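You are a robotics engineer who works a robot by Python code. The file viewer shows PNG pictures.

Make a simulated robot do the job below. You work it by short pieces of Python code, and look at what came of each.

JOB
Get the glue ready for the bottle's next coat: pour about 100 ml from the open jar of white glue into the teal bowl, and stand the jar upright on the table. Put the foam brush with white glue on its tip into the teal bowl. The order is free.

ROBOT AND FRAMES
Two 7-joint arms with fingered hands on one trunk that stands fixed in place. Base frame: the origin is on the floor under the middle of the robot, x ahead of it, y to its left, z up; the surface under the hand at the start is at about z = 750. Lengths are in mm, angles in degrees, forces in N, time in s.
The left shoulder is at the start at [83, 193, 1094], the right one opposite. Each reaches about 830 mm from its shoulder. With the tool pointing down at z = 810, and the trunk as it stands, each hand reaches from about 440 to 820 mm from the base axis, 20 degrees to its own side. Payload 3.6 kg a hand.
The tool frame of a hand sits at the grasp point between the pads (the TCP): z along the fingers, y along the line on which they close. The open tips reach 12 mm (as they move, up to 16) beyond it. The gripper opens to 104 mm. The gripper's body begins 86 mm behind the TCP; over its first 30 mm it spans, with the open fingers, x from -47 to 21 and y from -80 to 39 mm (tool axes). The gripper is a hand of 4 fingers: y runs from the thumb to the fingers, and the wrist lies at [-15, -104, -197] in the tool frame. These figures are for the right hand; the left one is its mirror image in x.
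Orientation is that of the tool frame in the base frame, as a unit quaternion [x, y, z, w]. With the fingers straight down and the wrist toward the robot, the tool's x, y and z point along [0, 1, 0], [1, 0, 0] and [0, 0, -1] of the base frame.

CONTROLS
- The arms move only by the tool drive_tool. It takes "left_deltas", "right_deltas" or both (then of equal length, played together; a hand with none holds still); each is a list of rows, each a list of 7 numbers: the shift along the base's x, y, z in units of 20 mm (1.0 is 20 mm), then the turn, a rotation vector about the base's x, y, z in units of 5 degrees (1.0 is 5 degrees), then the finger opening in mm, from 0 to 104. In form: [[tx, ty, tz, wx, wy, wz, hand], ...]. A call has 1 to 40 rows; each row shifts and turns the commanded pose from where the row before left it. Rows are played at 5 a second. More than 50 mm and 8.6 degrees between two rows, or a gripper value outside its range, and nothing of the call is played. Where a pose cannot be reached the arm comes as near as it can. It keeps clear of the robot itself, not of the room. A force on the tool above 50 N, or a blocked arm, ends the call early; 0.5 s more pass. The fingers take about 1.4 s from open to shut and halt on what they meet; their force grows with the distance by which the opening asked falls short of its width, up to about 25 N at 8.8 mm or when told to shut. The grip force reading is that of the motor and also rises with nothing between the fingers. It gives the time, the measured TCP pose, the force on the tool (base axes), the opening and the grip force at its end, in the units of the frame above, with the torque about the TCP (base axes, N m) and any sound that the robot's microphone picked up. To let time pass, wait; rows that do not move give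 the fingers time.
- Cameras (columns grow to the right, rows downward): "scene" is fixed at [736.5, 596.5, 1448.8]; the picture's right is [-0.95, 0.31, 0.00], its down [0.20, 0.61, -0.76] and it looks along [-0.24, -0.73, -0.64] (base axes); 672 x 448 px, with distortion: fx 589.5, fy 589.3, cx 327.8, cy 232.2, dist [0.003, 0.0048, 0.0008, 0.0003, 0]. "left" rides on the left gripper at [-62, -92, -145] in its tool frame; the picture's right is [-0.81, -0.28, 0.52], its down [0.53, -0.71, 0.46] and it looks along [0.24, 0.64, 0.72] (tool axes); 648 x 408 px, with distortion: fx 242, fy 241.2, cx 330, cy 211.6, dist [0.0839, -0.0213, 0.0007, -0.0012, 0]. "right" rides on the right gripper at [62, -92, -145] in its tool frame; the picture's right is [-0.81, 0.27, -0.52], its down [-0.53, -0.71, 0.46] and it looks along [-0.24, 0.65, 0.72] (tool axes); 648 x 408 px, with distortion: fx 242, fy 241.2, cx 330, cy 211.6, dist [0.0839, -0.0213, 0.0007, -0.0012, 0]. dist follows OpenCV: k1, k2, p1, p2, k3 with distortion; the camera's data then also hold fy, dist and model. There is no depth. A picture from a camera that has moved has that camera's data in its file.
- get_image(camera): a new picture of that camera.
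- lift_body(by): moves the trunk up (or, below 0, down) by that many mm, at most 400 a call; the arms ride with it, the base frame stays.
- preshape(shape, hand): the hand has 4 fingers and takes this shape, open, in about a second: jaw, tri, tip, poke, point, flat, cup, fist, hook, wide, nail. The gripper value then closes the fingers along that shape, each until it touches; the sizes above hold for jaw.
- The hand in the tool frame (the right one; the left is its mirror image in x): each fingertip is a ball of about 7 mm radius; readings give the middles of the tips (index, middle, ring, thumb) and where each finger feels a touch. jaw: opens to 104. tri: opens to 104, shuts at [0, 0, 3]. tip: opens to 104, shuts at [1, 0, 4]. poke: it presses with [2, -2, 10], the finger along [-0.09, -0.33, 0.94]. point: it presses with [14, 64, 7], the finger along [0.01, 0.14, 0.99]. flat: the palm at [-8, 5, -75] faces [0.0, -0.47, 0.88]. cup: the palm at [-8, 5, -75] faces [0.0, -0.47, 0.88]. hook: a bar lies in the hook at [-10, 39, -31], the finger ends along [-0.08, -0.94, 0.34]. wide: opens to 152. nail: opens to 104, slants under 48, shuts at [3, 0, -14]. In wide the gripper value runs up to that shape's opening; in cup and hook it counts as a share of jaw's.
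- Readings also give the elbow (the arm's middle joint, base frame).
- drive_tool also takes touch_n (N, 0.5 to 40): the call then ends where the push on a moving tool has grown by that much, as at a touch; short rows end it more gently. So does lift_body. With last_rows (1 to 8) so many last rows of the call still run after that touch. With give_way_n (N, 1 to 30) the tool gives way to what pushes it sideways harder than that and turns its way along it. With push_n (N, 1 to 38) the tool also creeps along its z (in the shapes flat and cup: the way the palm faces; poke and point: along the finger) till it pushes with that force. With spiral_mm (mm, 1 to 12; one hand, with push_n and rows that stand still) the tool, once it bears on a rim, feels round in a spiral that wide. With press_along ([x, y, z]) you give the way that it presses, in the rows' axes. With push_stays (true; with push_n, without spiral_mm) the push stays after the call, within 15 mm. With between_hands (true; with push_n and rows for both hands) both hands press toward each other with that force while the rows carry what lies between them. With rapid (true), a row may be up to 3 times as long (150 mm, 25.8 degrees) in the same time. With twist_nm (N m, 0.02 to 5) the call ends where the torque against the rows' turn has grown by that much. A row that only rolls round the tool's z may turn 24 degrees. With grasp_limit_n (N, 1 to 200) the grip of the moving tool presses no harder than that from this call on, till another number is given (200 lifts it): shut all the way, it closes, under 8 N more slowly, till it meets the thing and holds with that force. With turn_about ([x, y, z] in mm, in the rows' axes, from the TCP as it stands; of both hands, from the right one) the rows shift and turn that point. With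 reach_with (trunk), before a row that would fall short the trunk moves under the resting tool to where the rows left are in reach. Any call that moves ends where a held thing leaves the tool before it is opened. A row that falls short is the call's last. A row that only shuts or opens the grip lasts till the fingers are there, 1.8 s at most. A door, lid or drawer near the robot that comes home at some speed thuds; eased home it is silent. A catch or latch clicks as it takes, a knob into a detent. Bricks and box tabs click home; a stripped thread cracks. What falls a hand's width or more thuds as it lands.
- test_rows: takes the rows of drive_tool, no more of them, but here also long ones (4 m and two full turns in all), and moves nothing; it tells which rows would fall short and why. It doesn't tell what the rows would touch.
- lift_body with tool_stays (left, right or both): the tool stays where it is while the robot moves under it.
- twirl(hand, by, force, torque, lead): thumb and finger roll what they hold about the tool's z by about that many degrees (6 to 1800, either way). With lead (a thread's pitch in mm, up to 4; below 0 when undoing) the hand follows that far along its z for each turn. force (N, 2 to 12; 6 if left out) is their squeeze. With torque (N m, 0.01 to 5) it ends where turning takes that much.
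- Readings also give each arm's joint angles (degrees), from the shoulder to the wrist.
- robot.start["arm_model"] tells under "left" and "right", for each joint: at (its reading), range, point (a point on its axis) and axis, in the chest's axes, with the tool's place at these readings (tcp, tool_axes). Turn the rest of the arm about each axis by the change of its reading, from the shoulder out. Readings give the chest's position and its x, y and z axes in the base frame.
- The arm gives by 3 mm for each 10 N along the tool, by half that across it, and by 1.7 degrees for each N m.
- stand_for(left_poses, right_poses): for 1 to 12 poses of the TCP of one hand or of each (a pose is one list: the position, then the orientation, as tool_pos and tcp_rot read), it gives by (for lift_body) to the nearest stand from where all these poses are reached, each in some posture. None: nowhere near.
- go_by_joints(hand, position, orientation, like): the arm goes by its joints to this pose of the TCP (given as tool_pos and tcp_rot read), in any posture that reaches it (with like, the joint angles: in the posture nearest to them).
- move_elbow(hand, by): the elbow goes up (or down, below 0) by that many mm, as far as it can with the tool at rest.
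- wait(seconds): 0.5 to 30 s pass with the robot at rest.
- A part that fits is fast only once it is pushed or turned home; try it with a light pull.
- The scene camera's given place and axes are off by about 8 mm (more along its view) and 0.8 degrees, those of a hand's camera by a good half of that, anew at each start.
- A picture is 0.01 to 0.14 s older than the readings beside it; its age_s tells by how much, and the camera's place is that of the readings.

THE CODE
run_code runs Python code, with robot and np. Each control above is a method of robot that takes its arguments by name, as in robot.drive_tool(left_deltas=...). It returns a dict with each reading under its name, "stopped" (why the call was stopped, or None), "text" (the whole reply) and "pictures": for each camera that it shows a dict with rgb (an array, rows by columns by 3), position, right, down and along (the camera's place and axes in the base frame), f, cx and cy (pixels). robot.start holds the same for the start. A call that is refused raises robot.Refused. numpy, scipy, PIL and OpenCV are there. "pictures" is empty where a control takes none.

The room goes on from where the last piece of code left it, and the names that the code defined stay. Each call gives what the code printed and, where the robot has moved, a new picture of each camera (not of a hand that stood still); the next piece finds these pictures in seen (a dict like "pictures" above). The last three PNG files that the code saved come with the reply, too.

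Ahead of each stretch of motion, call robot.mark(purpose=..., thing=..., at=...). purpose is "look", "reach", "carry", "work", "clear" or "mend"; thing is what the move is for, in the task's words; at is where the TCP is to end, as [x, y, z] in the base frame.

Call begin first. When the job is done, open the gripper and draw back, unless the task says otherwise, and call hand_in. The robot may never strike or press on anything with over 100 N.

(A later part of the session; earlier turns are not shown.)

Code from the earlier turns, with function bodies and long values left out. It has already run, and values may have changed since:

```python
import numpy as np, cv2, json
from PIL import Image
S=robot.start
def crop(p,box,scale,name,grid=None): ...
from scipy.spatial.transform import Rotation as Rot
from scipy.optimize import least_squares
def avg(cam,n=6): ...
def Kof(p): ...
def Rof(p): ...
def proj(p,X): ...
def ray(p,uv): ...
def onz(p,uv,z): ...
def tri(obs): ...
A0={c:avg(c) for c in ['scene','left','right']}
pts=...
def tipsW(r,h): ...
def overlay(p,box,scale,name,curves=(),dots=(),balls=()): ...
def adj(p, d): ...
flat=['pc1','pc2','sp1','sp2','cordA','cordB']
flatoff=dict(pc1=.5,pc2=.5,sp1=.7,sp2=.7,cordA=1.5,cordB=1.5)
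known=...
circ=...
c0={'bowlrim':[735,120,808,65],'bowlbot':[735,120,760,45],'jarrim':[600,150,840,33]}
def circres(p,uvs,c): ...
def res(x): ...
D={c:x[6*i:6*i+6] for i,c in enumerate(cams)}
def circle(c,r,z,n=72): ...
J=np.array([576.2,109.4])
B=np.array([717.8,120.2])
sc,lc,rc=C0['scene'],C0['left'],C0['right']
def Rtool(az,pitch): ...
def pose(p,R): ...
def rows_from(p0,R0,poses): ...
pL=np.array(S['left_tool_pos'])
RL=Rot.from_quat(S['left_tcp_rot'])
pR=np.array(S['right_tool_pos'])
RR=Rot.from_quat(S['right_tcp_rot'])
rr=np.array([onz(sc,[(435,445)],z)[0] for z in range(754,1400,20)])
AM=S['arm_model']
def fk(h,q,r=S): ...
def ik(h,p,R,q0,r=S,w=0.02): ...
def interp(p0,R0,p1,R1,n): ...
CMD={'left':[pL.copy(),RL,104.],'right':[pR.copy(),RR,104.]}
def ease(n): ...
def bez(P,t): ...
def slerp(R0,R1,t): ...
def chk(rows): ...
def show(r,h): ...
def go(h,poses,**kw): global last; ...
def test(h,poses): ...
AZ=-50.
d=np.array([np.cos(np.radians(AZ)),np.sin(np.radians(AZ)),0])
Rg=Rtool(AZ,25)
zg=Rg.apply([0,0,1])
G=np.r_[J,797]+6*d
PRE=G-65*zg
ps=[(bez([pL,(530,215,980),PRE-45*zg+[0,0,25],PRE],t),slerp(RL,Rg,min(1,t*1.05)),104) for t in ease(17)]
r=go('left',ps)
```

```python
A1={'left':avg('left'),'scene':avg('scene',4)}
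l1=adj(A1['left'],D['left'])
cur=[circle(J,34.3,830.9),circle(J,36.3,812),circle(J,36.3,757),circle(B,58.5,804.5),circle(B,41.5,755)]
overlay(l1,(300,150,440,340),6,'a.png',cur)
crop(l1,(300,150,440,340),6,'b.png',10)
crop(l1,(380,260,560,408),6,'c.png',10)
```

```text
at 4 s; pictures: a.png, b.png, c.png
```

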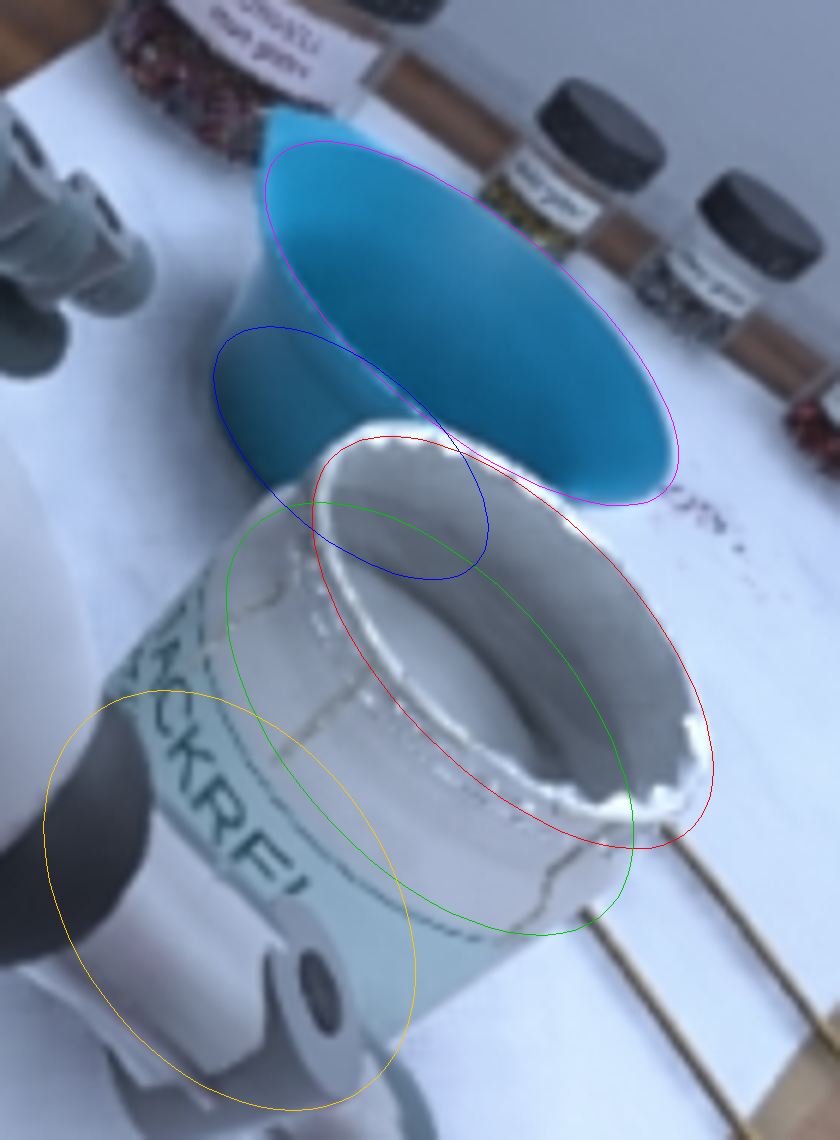

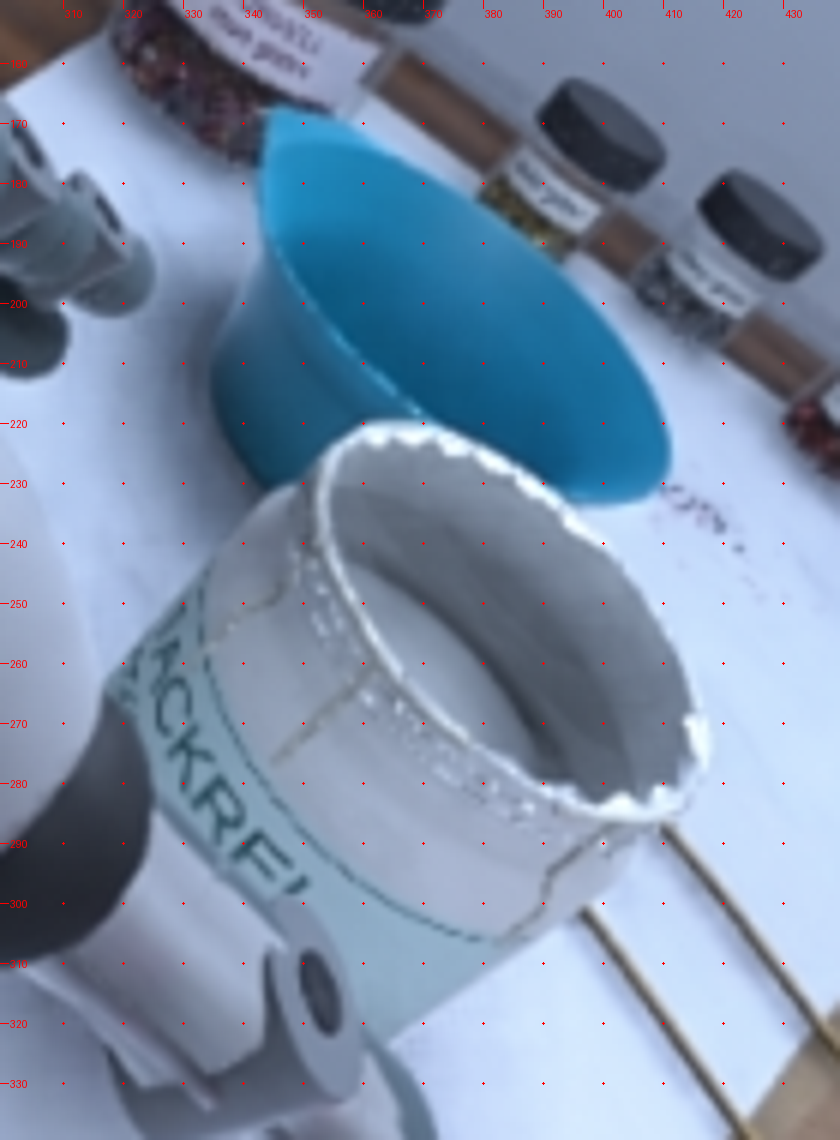

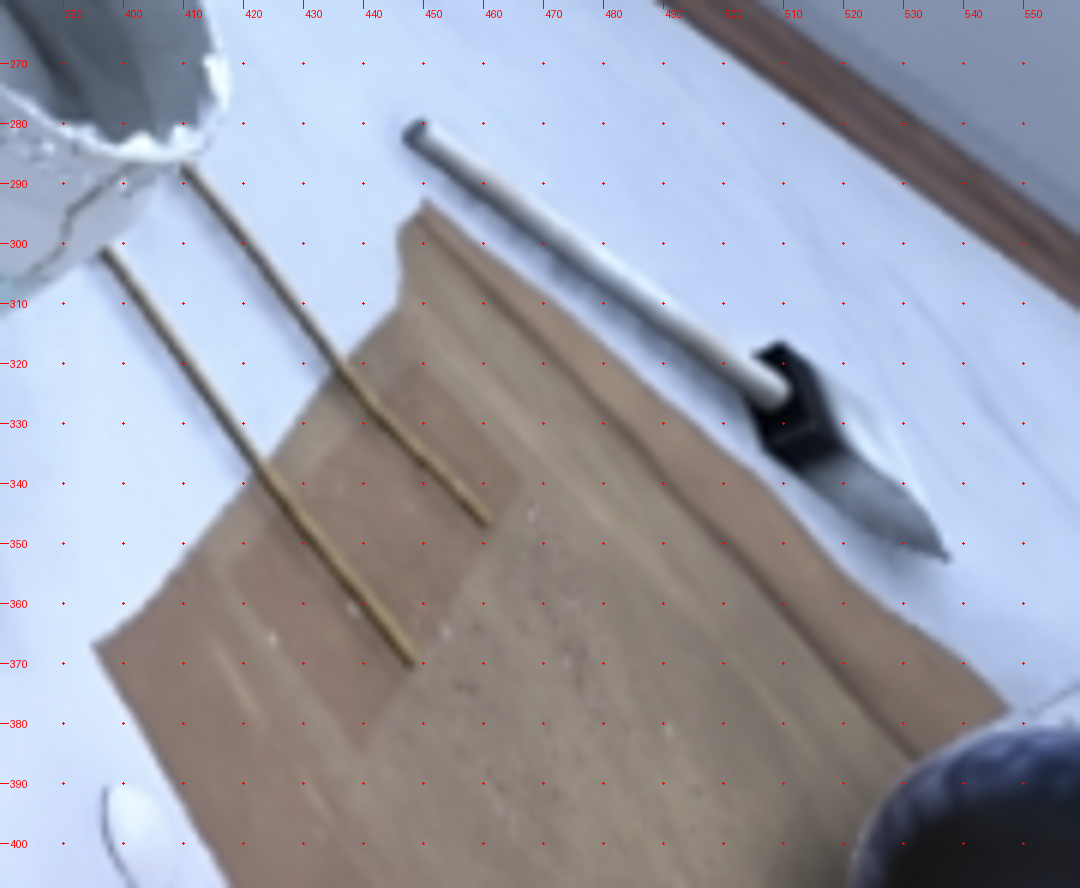

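```python
V={'scene':(A0['scene'],0),'left':(A0['left'],1),'right':(A0['right'],2),'l1':(A1['left'],1)}
for k,uv in dict(cordA=(460.7,346.7),cordB=(448.3,370.2),pc1=(450.3,292.3),pc2=(394.7,366.8),sp1=(453.8,364.7),sp2=(424.8,366),hend=(448.3,281.7),tab1=(344.2,167.3),tipnear=(538,353),junc=(508.5,324.5)).items(): pts[k]['l1']=uv
circ['jarrim']['l1']=[(365,219.5),(356,224),(352.3,233),(354,245),(360,257),(368,267.5),(380,277.8),(393,284.5),(405,286.5),(414,283),(417.5,273),(412,255),(402,241),(388,229),(376,222)]
circ['bowlrim']['l1']=[(380,183.3),(392,193),(403,205.5),(411,222),(408,231),(400,233.5),(362,211),(352,200),(345,190)]
circ['glue']=dict(scene=[(331,336.6),(321,338.3),(313,342.3),(341,338.3),(348,342.3),(352,346)],l1=[(358,243.7),(368,249.3),(377,256.5),(384,265),(389,274)])
c0['glue']=[576,109,800,35]
def BA(V,pts,circ,known,extra=None):
    names=list(pts); vn=list(V); nv=len(vn)
    def unpack(x):
        dd=x[:18].reshape(3,6); e=x[19:19+6*nv].reshape(nv,6)
        C={k:adj(adj(V[k][0],dd[V[k][1]]),e[i]) for i,k in enumerate(vn)}
        X=x[19+6*nv:19+6*nv+3*len(names)].reshape(-1,3); cc=x[19+6*nv+3*len(names):].reshape(-1,4)
        return dd,e,C,dict(zip(names,X)),dict(zip(circ,cc))
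    def res(x):
        dd,e,C,X,cc=unpack(x); r=[]
        r+=list(dd[0]/[.6,.6,.6,5,5,9])
        for i in (1,2): r+=list(dd[i]/[.4,.4,.4,3,3,4])
        r+=list((e/[.08,.08,.08,.5,.5,.5]).ravel())
        zt=x[18]; r.append((zt-750)/10)
        for k in names:
            for c,uv in pts[k].items(): r+=list((proj(C[c],X[k])[0]-uv)/0.6)
            if k in flat: r.append((X[k][2]-zt-flatoff[k])/0.7)
        for c,Xi,uv in known: r+=list((proj(C[c],Xi)[0]-uv)/2.0)
        for k in circ:
            for c,uvs in circ[k].items(): r+=list(circres(C[c],uvs,cc[k])/0.7)
        r+=list((cc['bowlrim'][:2]-cc['bowlbot'][:2])/0.7)
        r+=list((cc['jarrim'][:2]-cc['glue'][:2])/0.5)
        if extra: r+=extra(zt,X,cc)
        return np.array(r)
    x0=np.r_[np.zeros(18),755,np.zeros(6*nv),np.concatenate([tri([(V[c][0],uv) for c,uv in pts[k].items()])[0] for k in names]),np.concatenate([c0[k] for k in circ])]
    sol=least_squares(res,x0); x=sol.x; sd=np.sqrt(np.diag(np.linalg.inv(sol.jac.T@sol.jac)))
    dd,e,C,X,cc=unpack(x); _,_,_,sX,sc_=unpack(sd)
    print(sol.cost,len(sol.fun)); print(dd.round(2),'\ntable',x[18],sd[18])
    for k in X: print(k,X[k].round(1),sX[k].round(1))
    for k in cc: print(k,cc[k].round(1),sc_[k].round(1))
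    return dd,C,X,cc,x[18]
dd,C,XX,CC,ZT=BA(V,pts,circ,known)
```

```text
67.80485690363173 277
[[ 0.12 -0.08  0.3  -3.7  -6.41  0.62]
 [ 0.31  0.15 -0.44  0.31  1.21  2.13]
 [ 0.23 -0.12  0.05  0.03  1.19  3.86]] 
table 752.8776326641658 1.4915201457344158
cordA [628.4 -48.8 755.6] [1.3 0.9 1.5]
cordB [588.9 -27.7 754.4] [1.2 0.9 1.5]
pc1 [718.2 -49.8 753.6] [1.6 1.  1.6]
pc2 [553.   34.4 752.6] [1.1 0.9 1.5]
sp1 [599.8 -36.2 754. ] [1.2 0.9 1.5]
sp2 [ 5.762e+02 -1.000e-01  7.525e+02] [1.2 0.9 1.5]
hend [741.5 -49.4 753.9] [1.7 1.  1.7]
tab1 [743.9 187.9 803.4] [1.5 1.  1.5]
tab2 [766.6 171.2 803. ] [1.6 1.  1.6]
tipfar [ 748.7 -198.8  758. ] [1.9 1.5 2.2]
tipnear [ 722.3 -198.4  757.2] [1.7 1.4 1.9]
junc [ 736.7 -153.8  758.1] [1.8 1.5 2. ]
bowlrim [718.1 121.3 803.8  58.4] [1.4 0.8 1.3 0.3]
bowlbot [718.1 121.8 754.8  40.5] [1.4 0.9 2.  0.7]
jarrim [576.6 111.  832.   34.2] [1.  0.7 1.2 0.2]
glue [576.4 110.6 798.5  35.8] [1.  0.8 1.6 1.2]
at 4 s; pictures: none, as the robot has not moved
```

```python
J=CC['jarrim'][:2].copy(); B=CC['bowlrim'][:2].copy()
D={'scene':dd[0],'left':dd[1],'right':dd[2]}
G=np.r_[J,796]+6*d+[1.0,0,0]
p0=CMD['left'][0]
ps=[(p0+(G-p0)*t,Rg,104) for t in ease(6)]+[(G,Rg,90),(G,Rg,55),(G,Rg,55)]
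r=go('left',ps,grasp_limit_n=20); show(r,'left'); print(G)
```

```text
time 7.5
stopped None
left_tool_pos [579.8, 105.6, 795.3]
left_tcp_rot [0.356, 0.764, -0.228, 0.487]
left_wrist_force [0.8, -1.1, 0.0]
left_ft_torque [0.04, -0.04, 0.01]
left_grip_width 62.9
left_finger_force 20.3
left_fingertips [[-6.5, 37.1, 3.2], [11.6, 38.8, 3.7], [28.2, 39.0, -0.2], [0.3, -41.4, 3.0]]
left_joint angles [46.7, 38.9, -39.3, 114.3, -12.8, -43.8, 130.0]
left_elbow [166.8, 373.2, 851.3]
chest position [66.0, -0.2, 1103.8]
['left_touch: [[-5.7, 33.1, 4.2], [11.0, 34.3, 3.9], [27.3, 34.0, 1.9], [-0.3, -37.0, 1.7]]', "left joints allow a turn about the tool's z of: [320.0, -130.0]"]
[581.44502211 106.37750501 796.        ]
at 8 s; pictures: scene, left
```

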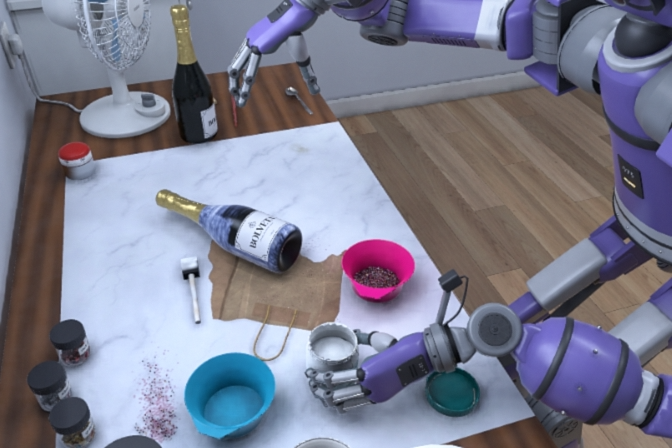

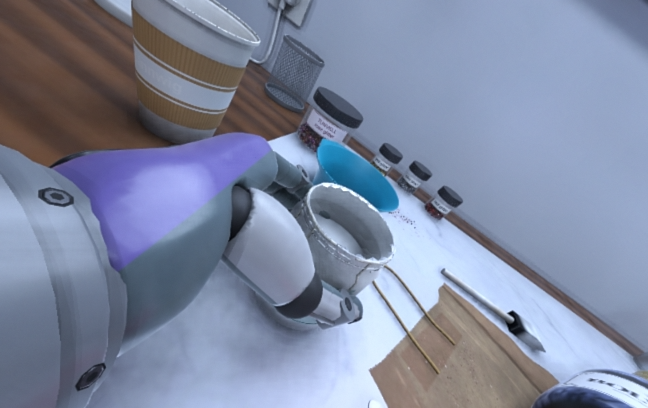

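```python
rG=last
l2=adj(avg('left'),D['left']); s2=adj(avg('scene',4),D['scene'])
cur=[circle(J,34.2,832),circle(J,36,815),circle(J,36,755),circle(J,34.5,799.5)]
overlay(l2,(240,160,420,340),6,'a.png',cur)
overlay(s2,(290,310,400,420),8,'b.png',cur)
# jar interior
zs=np.arange(2.25,80,0.5); xs=np.arange(-36,36,0.25)+0.125
def rin(z): return np.interp(z,[0,5,62,68,80],[32,34.5,34.5,32.5,32.5])
ZZ,XS=np.meshgrid(zs,xs); WW=2*np.sqrt(np.clip(rin(ZZ)**2-XS**2,0,None))*0.5*0.25/1000
def resid(th,head=0):
    t=np.radians(th); hgt=(ZZ-80)*np.cos(t)-(XS-32.5)*np.sin(t); return WW[hgt<head].sum()
print('V0',WW[ZZ<47].sum(), 'full',WW.sum())
for th in range(35,85,5): print(th,round(resid(th)),round(resid(th,3)),round(resid(th,6)))
```

```text
V0 167.79497157195345 full 284.871048374022
35 204 217 229
40 188 202 215
45 168 183 198
50 145 162 178
55 120 137 154
60 96 112 129
65 74 89 105
70 54 68 83
75 37 50 63
80 22 33 46
at 8 s; pictures: a.png, b.png
```

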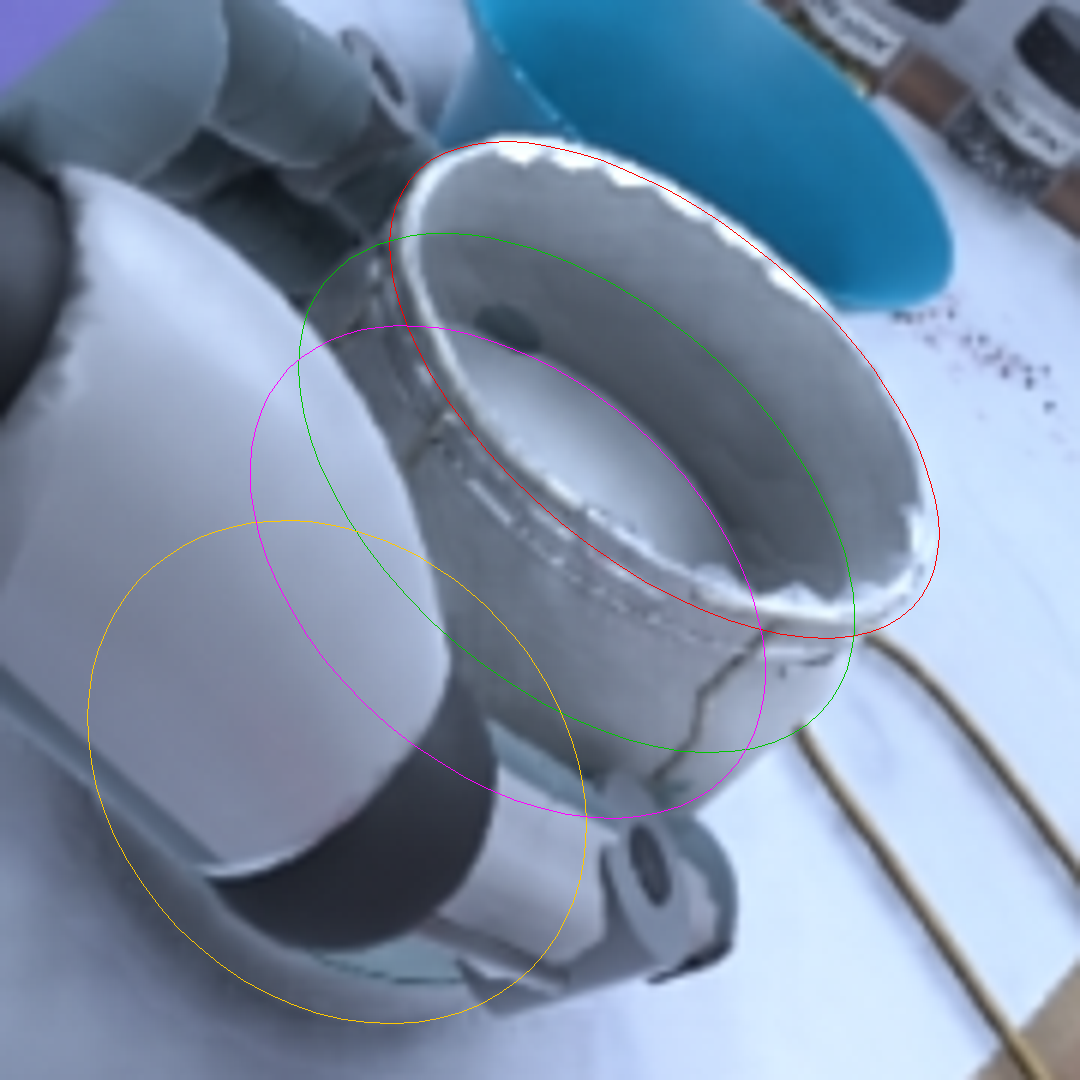

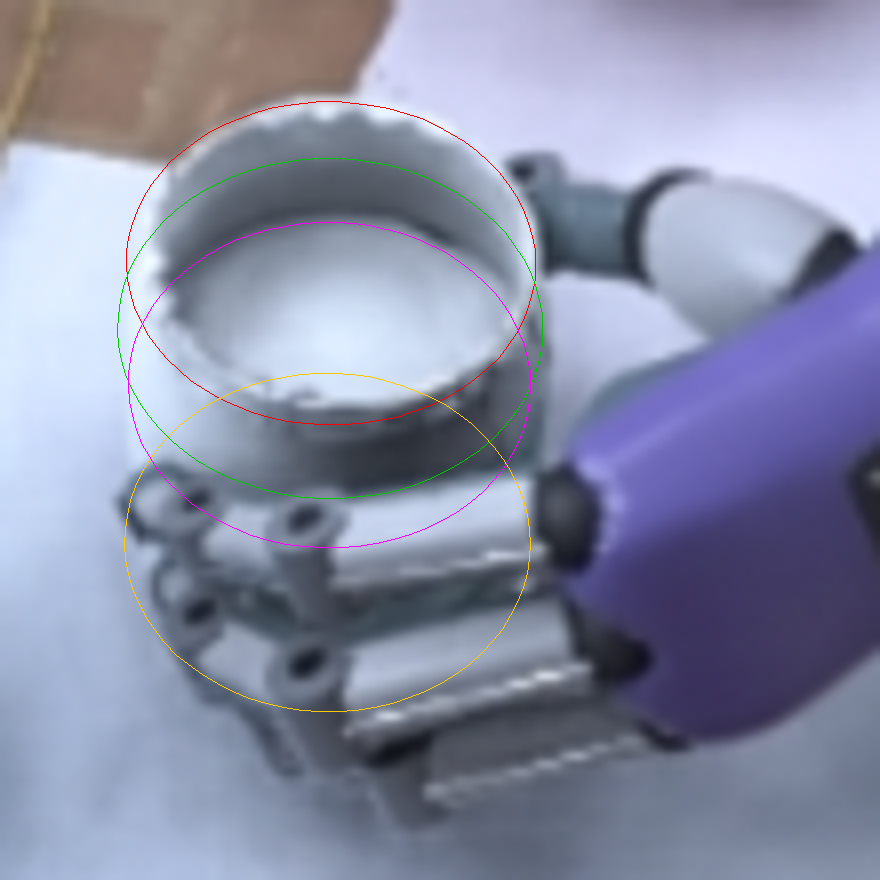

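```python
pm=np.array(rG['left_tool_pos']);Rm=Rot.from_quat(rG['left_tcp_rot'])
Jc=np.r_[J+[-0.7,-0.7],832.]
lipT=Rm.inv().apply(Jc+33.5*d-pm); print(lipT)
jarT=Rm.inv().apply(np.concatenate([circle(Jc,36 if z<822 else 34,z,36) for z in np.linspace(752,832,17)])-pm)
def pourpose(th,s=None,z=None):
    R=Rtool(AZ,25+th)
    if s is None: s=-15
    if z is None: z=np.interp(th,[30,40,45,50,55,60,65,75],[888,871,863,856,850,845,841,836])
    lip=np.r_[B,z]+s*d
    return lip-R.apply(lipT),R
rimP=np.r_[circle(B,58.4,804,120),[[743.9,187.9,804],[766.6,171.2,804]]]
def clear(p,R):
    X=R.apply(jarT)+p; return np.linalg.norm(X[:,None]-rimP[None],axis=2).min().round(1)
for th in (32,40,45,50,55,60,65,70,75): print(th,pourpose(th)[0].round(),clear(*pourpose(th)))
P32,R32=pourpose(32)
ps=[]
for t in ease(14):
    p=bez([G,G+[0,0,75],P32+[-60,-25,10],P32],t); u=np.clip((t-0.2)/0.8,0,1); u=u*u*(3-2*u)*0.5+0.5*u
    ps.append((p,Rtool(AZ,25+32*u),55))
print([clear(p,R) for p,R,_ in ps]); print([round((R.apply(jarT)+p)[:,2].min()) for p,R,_ in ps])
hb=np.array([[x,y,z] for x in (-24,47) for y,z in ((74,0),(74,-50),(39,-100),(39,-129))])
print([np.min(np.hypot(np.clip(np.linalg.norm((R.apply(hb)+p)[:,:2]-[648,298],axis=1)-44,0,None),np.clip((R.apply(hb)+p)[:,2]-865,0,None))).round() for p,R,_ in ps])
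test('left',ps+[(*pourpose(th),55) for th in (40,48,56,64,72)])
```

```text
[-4.48314440e+01 -3.90912111e-02  9.38509473e+00]
32 [681. 166. 868.] 11.9
40 [680. 167. 861.] 7.5
45 [679. 168. 856.] 9.0
50 [679. 168. 853.] 9.7
55 [679. 168. 851.] 10.6
60 [679. 168. 850.] 11.6
65 [680. 167. 850.] 12.8
70 [680. 166. 852.] 15.4
75 [681. 165. 853.] 17.3
[np.float64(46.6), np.float64(46.3), np.float64(45.2), np.float64(42.3), np.float64(38.0), np.float64(33.2), np.float64(28.9), np.float64(24.8), np.float64(20.8), np.float64(17.3), np.float64(14.7), np.float64(13.0), np.float64(12.1), np.float64(11.9)]
[755, 763, 775, 788, 800, 809, 816, 819, 820, 820, 818, 817, 816, 815]
[np.float64(63.0), np.float64(63.0), np.float64(62.0), np.float64(59.0), np.float64(53.0), np.float64(44.0), np.float64(32.0), np.float64(21.0), np.float64(15.0), np.float64(17.0), np.float64(19.0), np.float64(21.0), np.float64(23.0), np.float64(24.0)]
(np.float64(16.4), np.float64(8.0), 19)
every row is in reach
left fingertips at the last pose, as now bent (base frame): [[712.0, 186.0, 847.0], [703.0, 200.0, 849.0], [692.0, 213.0, 855.0], [648.0, 140.0, 849.0]]
at 8 s; pictures: scene
```

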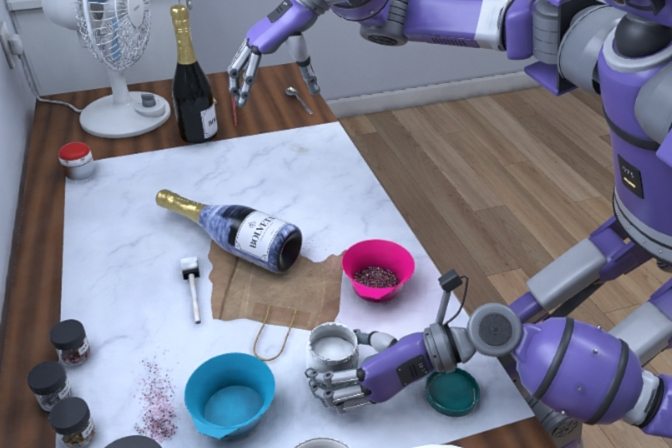

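```python
def pourpose(th,s=-15,dz=0):
    R=Rtool(AZ,25+th)
    z=np.interp(th,[30,40,45,50,55,60,65,75],[892,877,868,860,853,847,842,837])+dz
    lip=np.r_[B,z]+s*d
    return lip-R.apply(lipT),R
P32,R32=pourpose(32)
def carrypath(t):
    p=bez([G,G+[0,0,80],P32+[-45,-45,12],P32],t); u=np.clip((t-0.2)/0.8,0,1); u=u*u*(3-2*u)*0.5+0.5*u
    return p,Rtool(AZ,25+32*u)
ps=[(*carrypath(t),55) for t in ease(15)]
print([float(clear(p,R)) for p,R,_ in ps])
print([float(np.min(np.hypot(np.clip(np.linalg.norm((R.apply(hb)+p)[:,:2]-[648,298],axis=1)-44,0,None),np.clip((R.apply(hb)+p)[:,2]-865,0,None))).round()) for p,R,_ in ps])
robot.mark(purpose='carry',thing='open jar of white glue',at=[float(v) for v in P32])
r=go('left',ps); show(r,'left'); print(P32)
w0=robot.wait(seconds=2); show(w0,'left')
```

```text
[46.6, 46.3, 45.2, 42.4, 37.7, 32.2, 28.3, 25.4, 23.4, 21.7, 20.4, 19.2, 17.8, 16.6, 16.2]
[63.0, 63.0, 62.0, 60.0, 56.0, 50.0, 42.0, 33.0, 27.0, 25.0, 26.0, 27.0, 27.0, 27.0, 28.0]
time 10.9
stopped None
left_tool_pos [680.6, 166.3, 872.8]
left_tcp_rot [0.407, 0.868, -0.12, 0.259]
left_wrist_force [-0.1, -0.3, -1.9]
left_ft_torque [0.01, -0.01, -0.03]
left_grip_width 57.4
left_finger_force 7.3
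left_fingertips [[-4.8, 35.2, 4.2], [10.8, 37.4, 3.7], [27.7, 38.1, 0.8], [-0.4, -37.0, 2.8]]
left_joint angles [86.1, 37.3, -48.2, 96.0, 27.3, -74.2, 93.8]
left_elbow [302.3, 364.7, 953.7]
chest position [66.2, -0.1, 1106.3]
['left_touch: [[-4.5, 29.7, 3.0], [12.2, 31.9, 3.1], [26.9, 34.0, 0.8], [-0.7, -35.4, 0.2]]', "left joints allow a turn about the tool's z of: [60.0, -110.0]"]
[680.99969018 165.5165911  872.45404832]
time 12.9
stopped None
left_tool_pos [680.5, 166.2, 872.8]
left_tcp_rot [0.407, 0.868, -0.12, 0.258]
left_wrist_force [0.7, 1.0, -2.2]
left_ft_torque [-0.01, -0.01, 0.02]
left_grip_width 58.2
left_finger_force 7.0
left_fingertips [[-6.1, 34.8, 4.5], [10.8, 37.4, 3.7], [27.7, 38.1, 0.8], [-0.3, -38.2, 2.9]]
left_joint angles [86.1, 37.3, -48.2, 96.0, 27.2, -74.2, 93.9]
left_elbow [302.3, 364.7, 953.7]
chest position [66.2, -0.2, 1106.3]
['left_touch: [[-5.0, 30.8, 1.5], [10.9, 32.5, 3.6], [27.6, 33.0, 0.3], [-0.2, -36.9, -19.0]]']
at 13 s; pictures: scene, left
```

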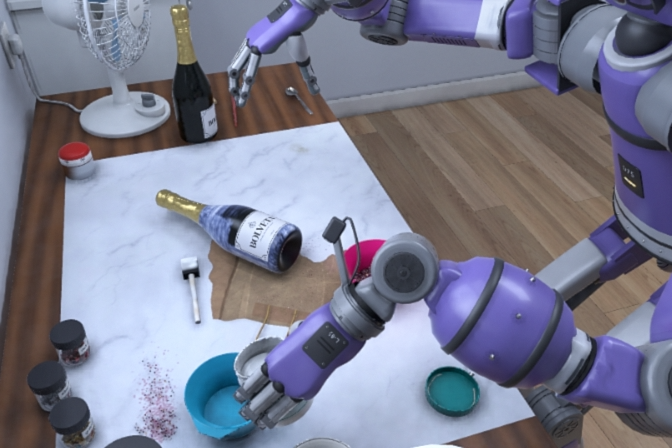

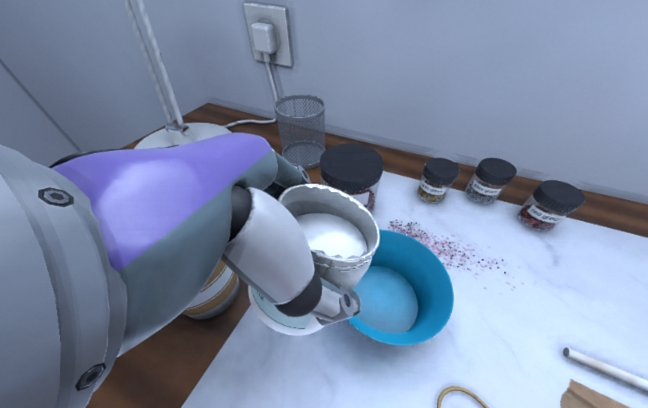

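```python
l3=adj(avg('left'),D['left']); s3=adj(avg('scene',4),D['scene']); r3=adj(avg('right',4),D['right'])
def jarcurves(p,R):
    X=[circle(Jc,34,832),circle(Jc,36,815),circle(Jc,36,755)]
    return [R.apply(Rm.inv().apply(x-pm))+p for x in X]
pw=np.array(w0['left_tool_pos']);Rw=Rot.from_quat(w0['left_tcp_rot'])
cur=jarcurves(pw,Rw)+[circle(B,58.4,803.8),circle(B,40.5,754.8)]
overlay(l3,(230,160,470,360),5,'a.png',cur)
crop(l3,(230,160,410,350),6,'b.png',10)
i1=overlay(s3,(175,310,330,448),5,None,cur); i2=overlay(r3,(0,0,160,150),5,None,cur)
im=Image.new('RGB',(1580,750)); im.paste(i1,(0,0)); im.paste(i2,(780,0)); im.save('c.png')
```

```text
at 13 s; pictures: a.png, b.png, c.png
```

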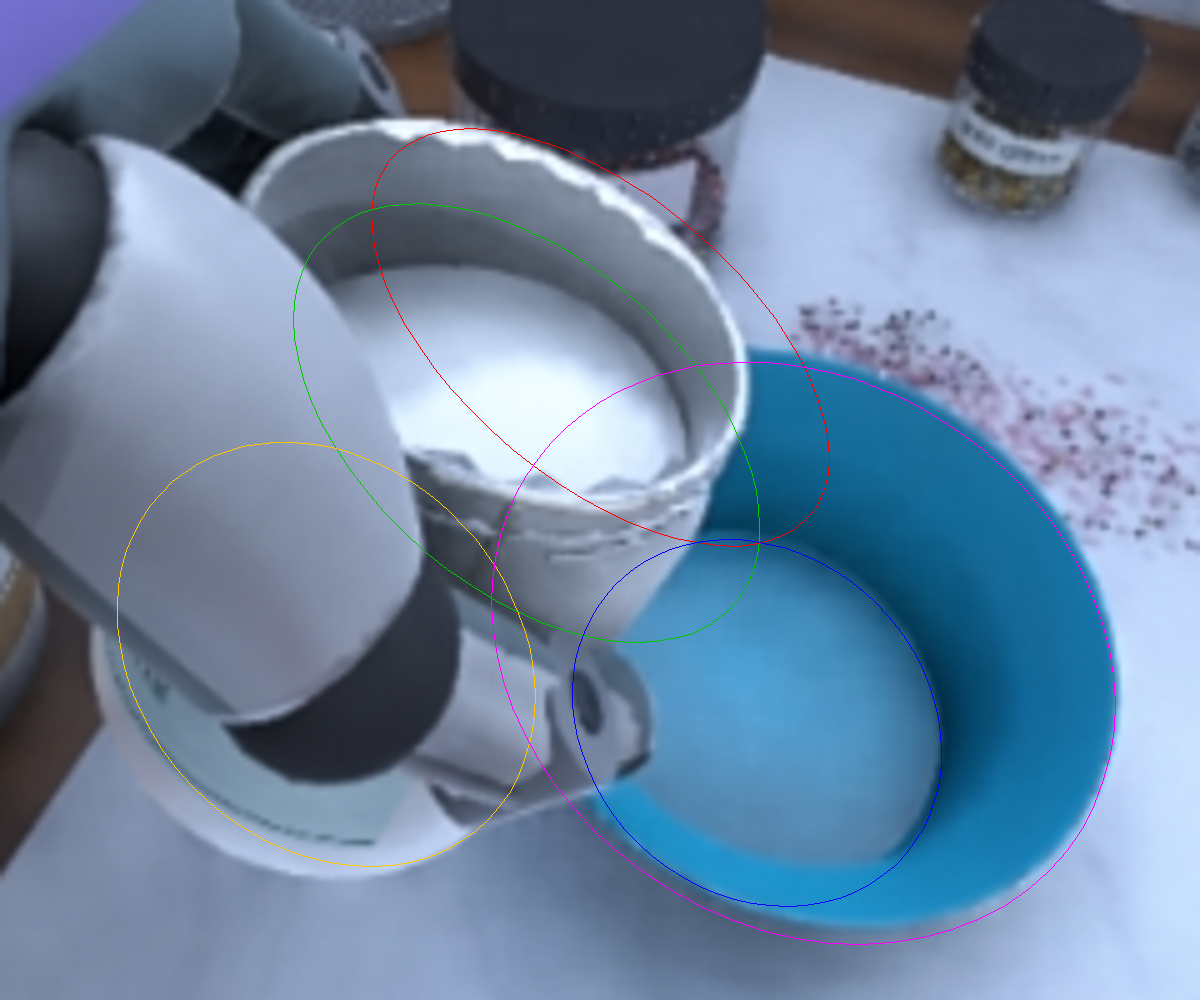

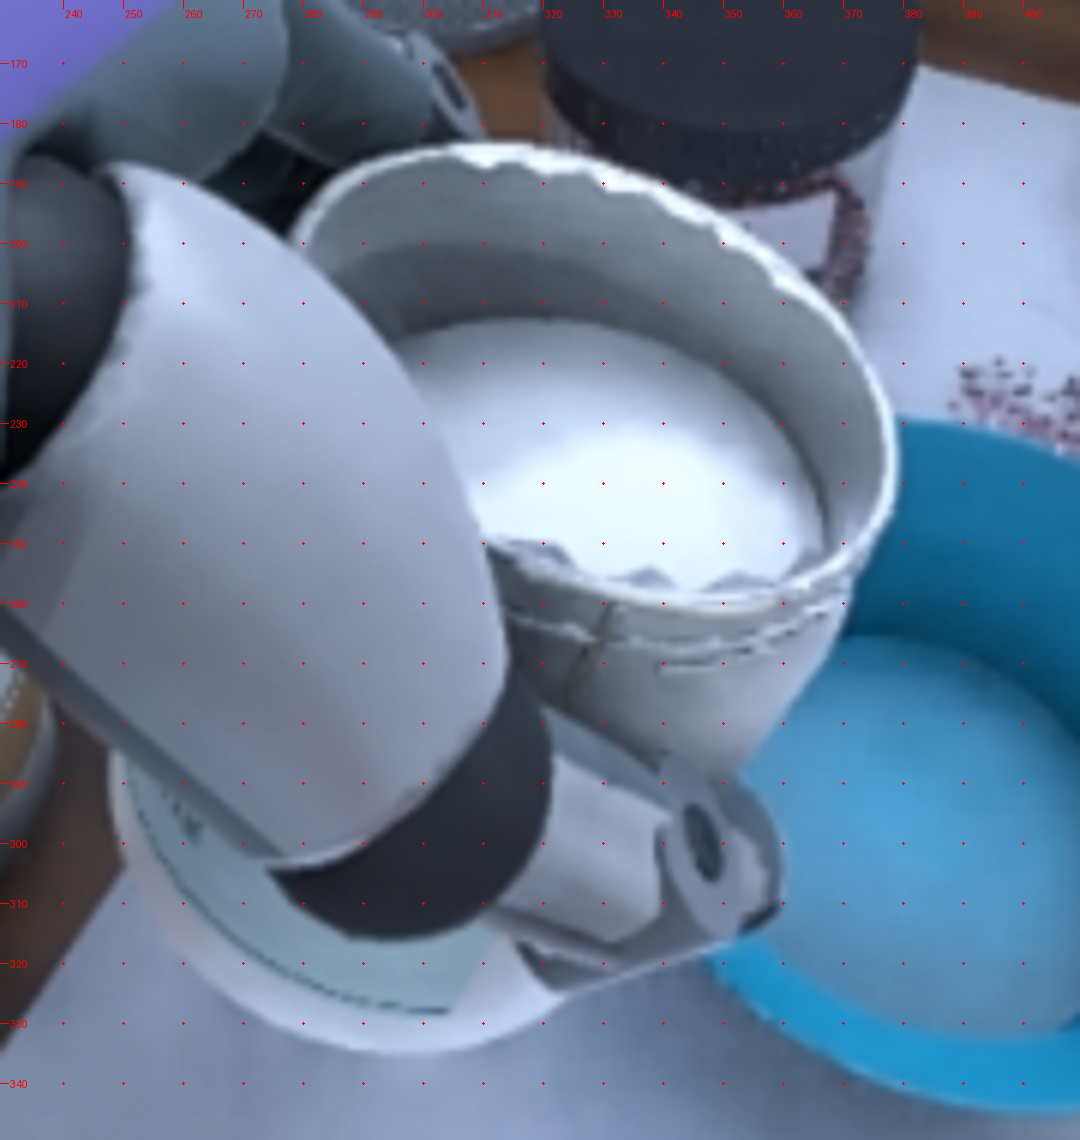

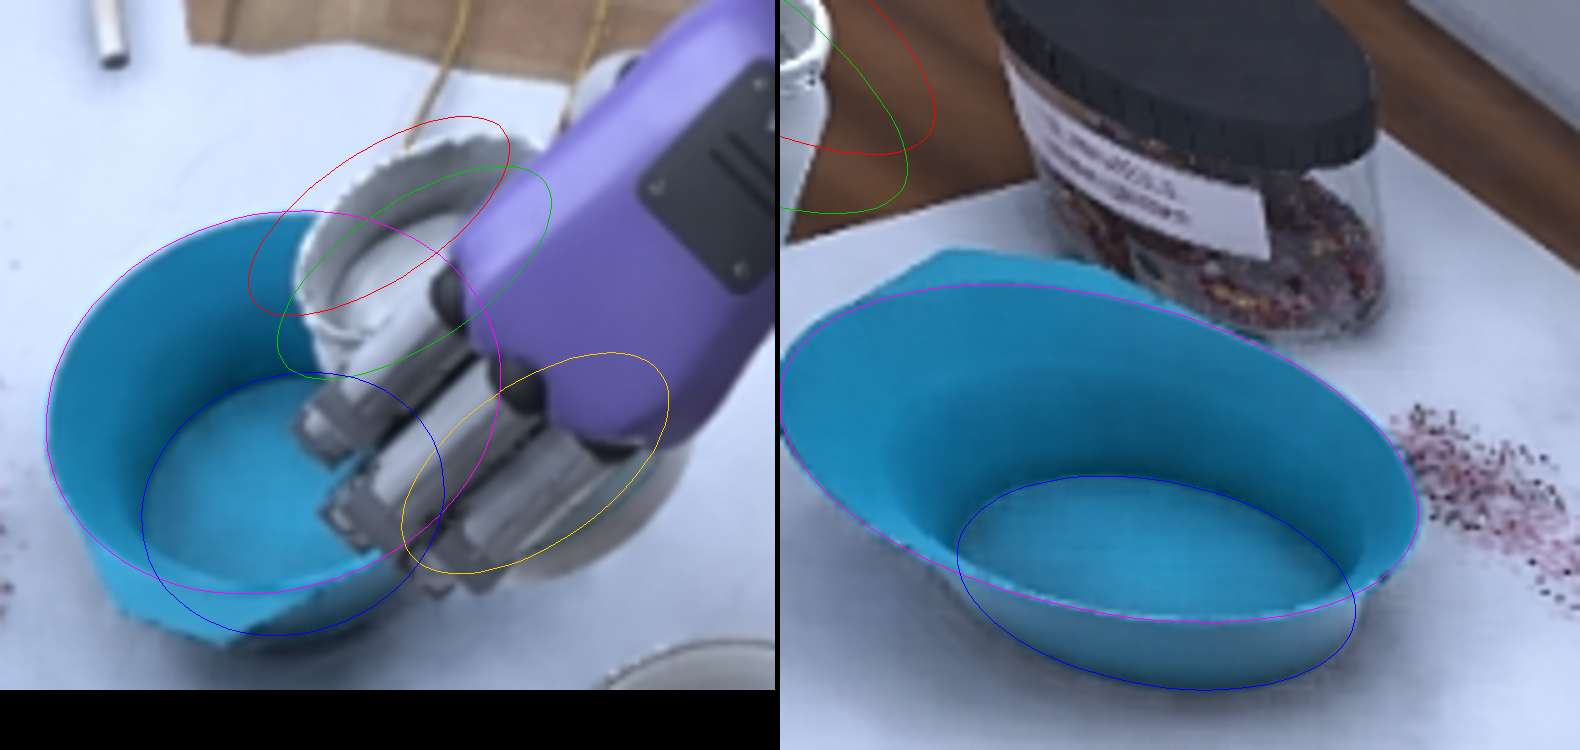

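```python
def fitjar(obs,p,R,x0=None,rad=33.6,bottom=None):
    # obs: list of (cam, rim px). unknown: rim centre (world), axis tilt (2)
    def axis(x): a=np.array([x[3],x[4],1.]); return a/np.linalg.norm(a)
    def cr(c,uvs,cen,a,rad):
        dr=ray(c,uvs); t=((cen-c['position'])@a)/(dr@a); X=c['position']+dr*t[:,None]
        e=X-cen; e=e/np.linalg.norm(e,axis=1,keepdims=True)
        ang=np.linspace(0,2*np.pi,720,endpoint=False); u=np.cross(a,[0,1,0]);u/=np.linalg.norm(u); v=np.cross(a,u)
        Q=proj(c,cen+rad*(np.outer(np.cos(ang),u)+np.outer(np.sin(ang),v)))
        return np.array([cv2.pointPolygonTest(Q.astype(np.float32),(float(q[0]),float(q[1])),True) for q in uvs])
    def f(x):
        a=axis(x); r=[]
        for c,uvs in obs: r+=list(cr(c,uvs,x[:3],a,rad))
        for c,uvs in (bottom or []): r+=list(0.5*cr(c,uvs,x[:3]-76*a,a,35.7))
        return r
    s=least_squares(f,x0,diff_step=1e-3,x_scale=[1,1,1,.02,.02]); x=s.x; a=axis(x)
    print('rms',np.sqrt(np.mean(s.fun**2)).round(2),'rim',x[:3].round(1),'tilt',np.degrees(np.arccos(a[2])).round(1),'az',np.degrees(np.arctan2(a[1],a[0])).round())
    print('in tool',R.inv().apply(x[:3]-p).round(1),R.inv().apply(a).round(3),'pitch in tool',np.degrees(np.arctan2(-R.inv().apply(a)[2],-R.inv().apply(a)[0])).round(1))
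    return x[:3],a
rimL=[(278,198.5),(284,191),(295,185.3),(310,183.2),(328,186),(345,193.7),(360,204.5),(373,219),(379.3,235),(377,248),(368,257),(352,261.5),(335,260),(320,256)]
rimS=[(233.5,366),(236,356),(243,346.5),(254,339.5),(268,336.8),(236,375)]
botL=[(247.8,293),(252,307),(262,320),(276,330),(297,335),(315,330.5)]
cen,ax=fitjar([(l3,rimL),(s3,rimS)],pw,Rw,[680,165,905,0.2,-0.25],bottom=[(l3,botL)])
cen1,ax1=fitjar([(l3,rimL)],pw,Rw,[680,165,905,0.2,-0.25],bottom=[(l3,botL)])
print('before',Rm.inv().apply(Jc-pm))
```

```text
rms 0.86 rim [683.2 167.5 912.9] tilt 23.6 az -43.0
in tool [-22.5   2.9 -33.2] [-0.833  0.051 -0.551] pitch in tool 33.5
rms 0.37 rim [683.4 167.3 912.9] tilt 23.5 az -43.0
in tool [-22.7   3.  -33.1] [-0.831  0.053 -0.553] pitch in tool 33.6
before [-30.71269653  -0.05549331 -20.99435063]
at 13 s; pictures: none, as the robot has not moved
```

```python
robot.mark(purpose='mend',thing='open jar of white glue',at=[float(v) for v in P32])
r=go('left',[(P32,R32,20),(P32,R32,20)],grasp_limit_n=20); show(r,'left')
w0=robot.wait(seconds=2); show(w0,'left')
l3=adj(avg('left'),D['left']); s3=adj(avg('scene',4),D['scene'])
def circ3(cen,a,rad,n=72):
    ang=np.linspace(0,2*np.pi,n+1); u=np.cross(a,[0,1,0]);u/=np.linalg.norm(u); v=np.cross(a,u)
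    return cen+rad*(np.outer(np.cos(ang),u)+np.outer(np.sin(ang),v))
overlay(l3,(230,160,410,350),6,'a.png',[circ3(cen,ax,33.6),circ3(cen-76*ax,ax,35.7)])
crop(l3,(230,160,410,350),6,'b.png',10)
```

```text
time 13.6
stopped None
left_tool_pos [680.5, 166.2, 872.8]
left_tcp_rot [0.407, 0.868, -0.12, 0.258]
left_wrist_force [0.5, -1.2, -2.3]
left_ft_torque [-0.04, -0.05, -0.02]
left_grip_width 54.4
left_finger_force 20.2
left_fingertips [[-6.5, 34.3, 4.0], [10.8, 37.4, 3.7], [26.6, 38.0, 0.3], [-1.5, -34.7, 3.6]]
left_joint angles [86.1, 37.3, -48.2, 96.0, 27.2, -74.2, 93.9]
left_elbow [302.3, 364.7, 953.7]
chest position [66.2, -0.2, 1106.3]
['left_touch: [[-5.3, 31.6, 2.0], [12.1, 31.5, 3.0], [27.0, 33.5, -0.1], [0.2, -34.2, -0.4]]', "left joints allow a turn about the tool's z of: [60.0, -110.0]"]
time 15.6
stopped None
left_tool_pos [680.5, 166.2, 872.8]
left_tcp_rot [0.407, 0.868, -0.12, 0.258]
left_wrist_force [0.2, 0.0, -2.8]
left_ft_torque [0.01, -0.04, -0.02]
left_grip_width 54.0
left_finger_force 19.7
left_fingertips [[-6.5, 34.3, 4.0], [10.8, 37.4, 3.7], [26.6, 38.0, 0.3], [-1.5, -34.7, 3.6]]
left_joint angles [86.1, 37.3, -48.2, 96.0, 27.2, -74.2, 93.9]
left_elbow [302.3, 364.7, 953.7]
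chest position [66.2, -0.2, 1106.3]
['left_touch: [[-4.6, 30.9, 1.9], [12.5, 33.1, 2.3], [26.6, 33.4, 0.2], [1.0, -34.5, -1.1]]']
at 16 s; pictures: scene, left, a.png, b.png
```

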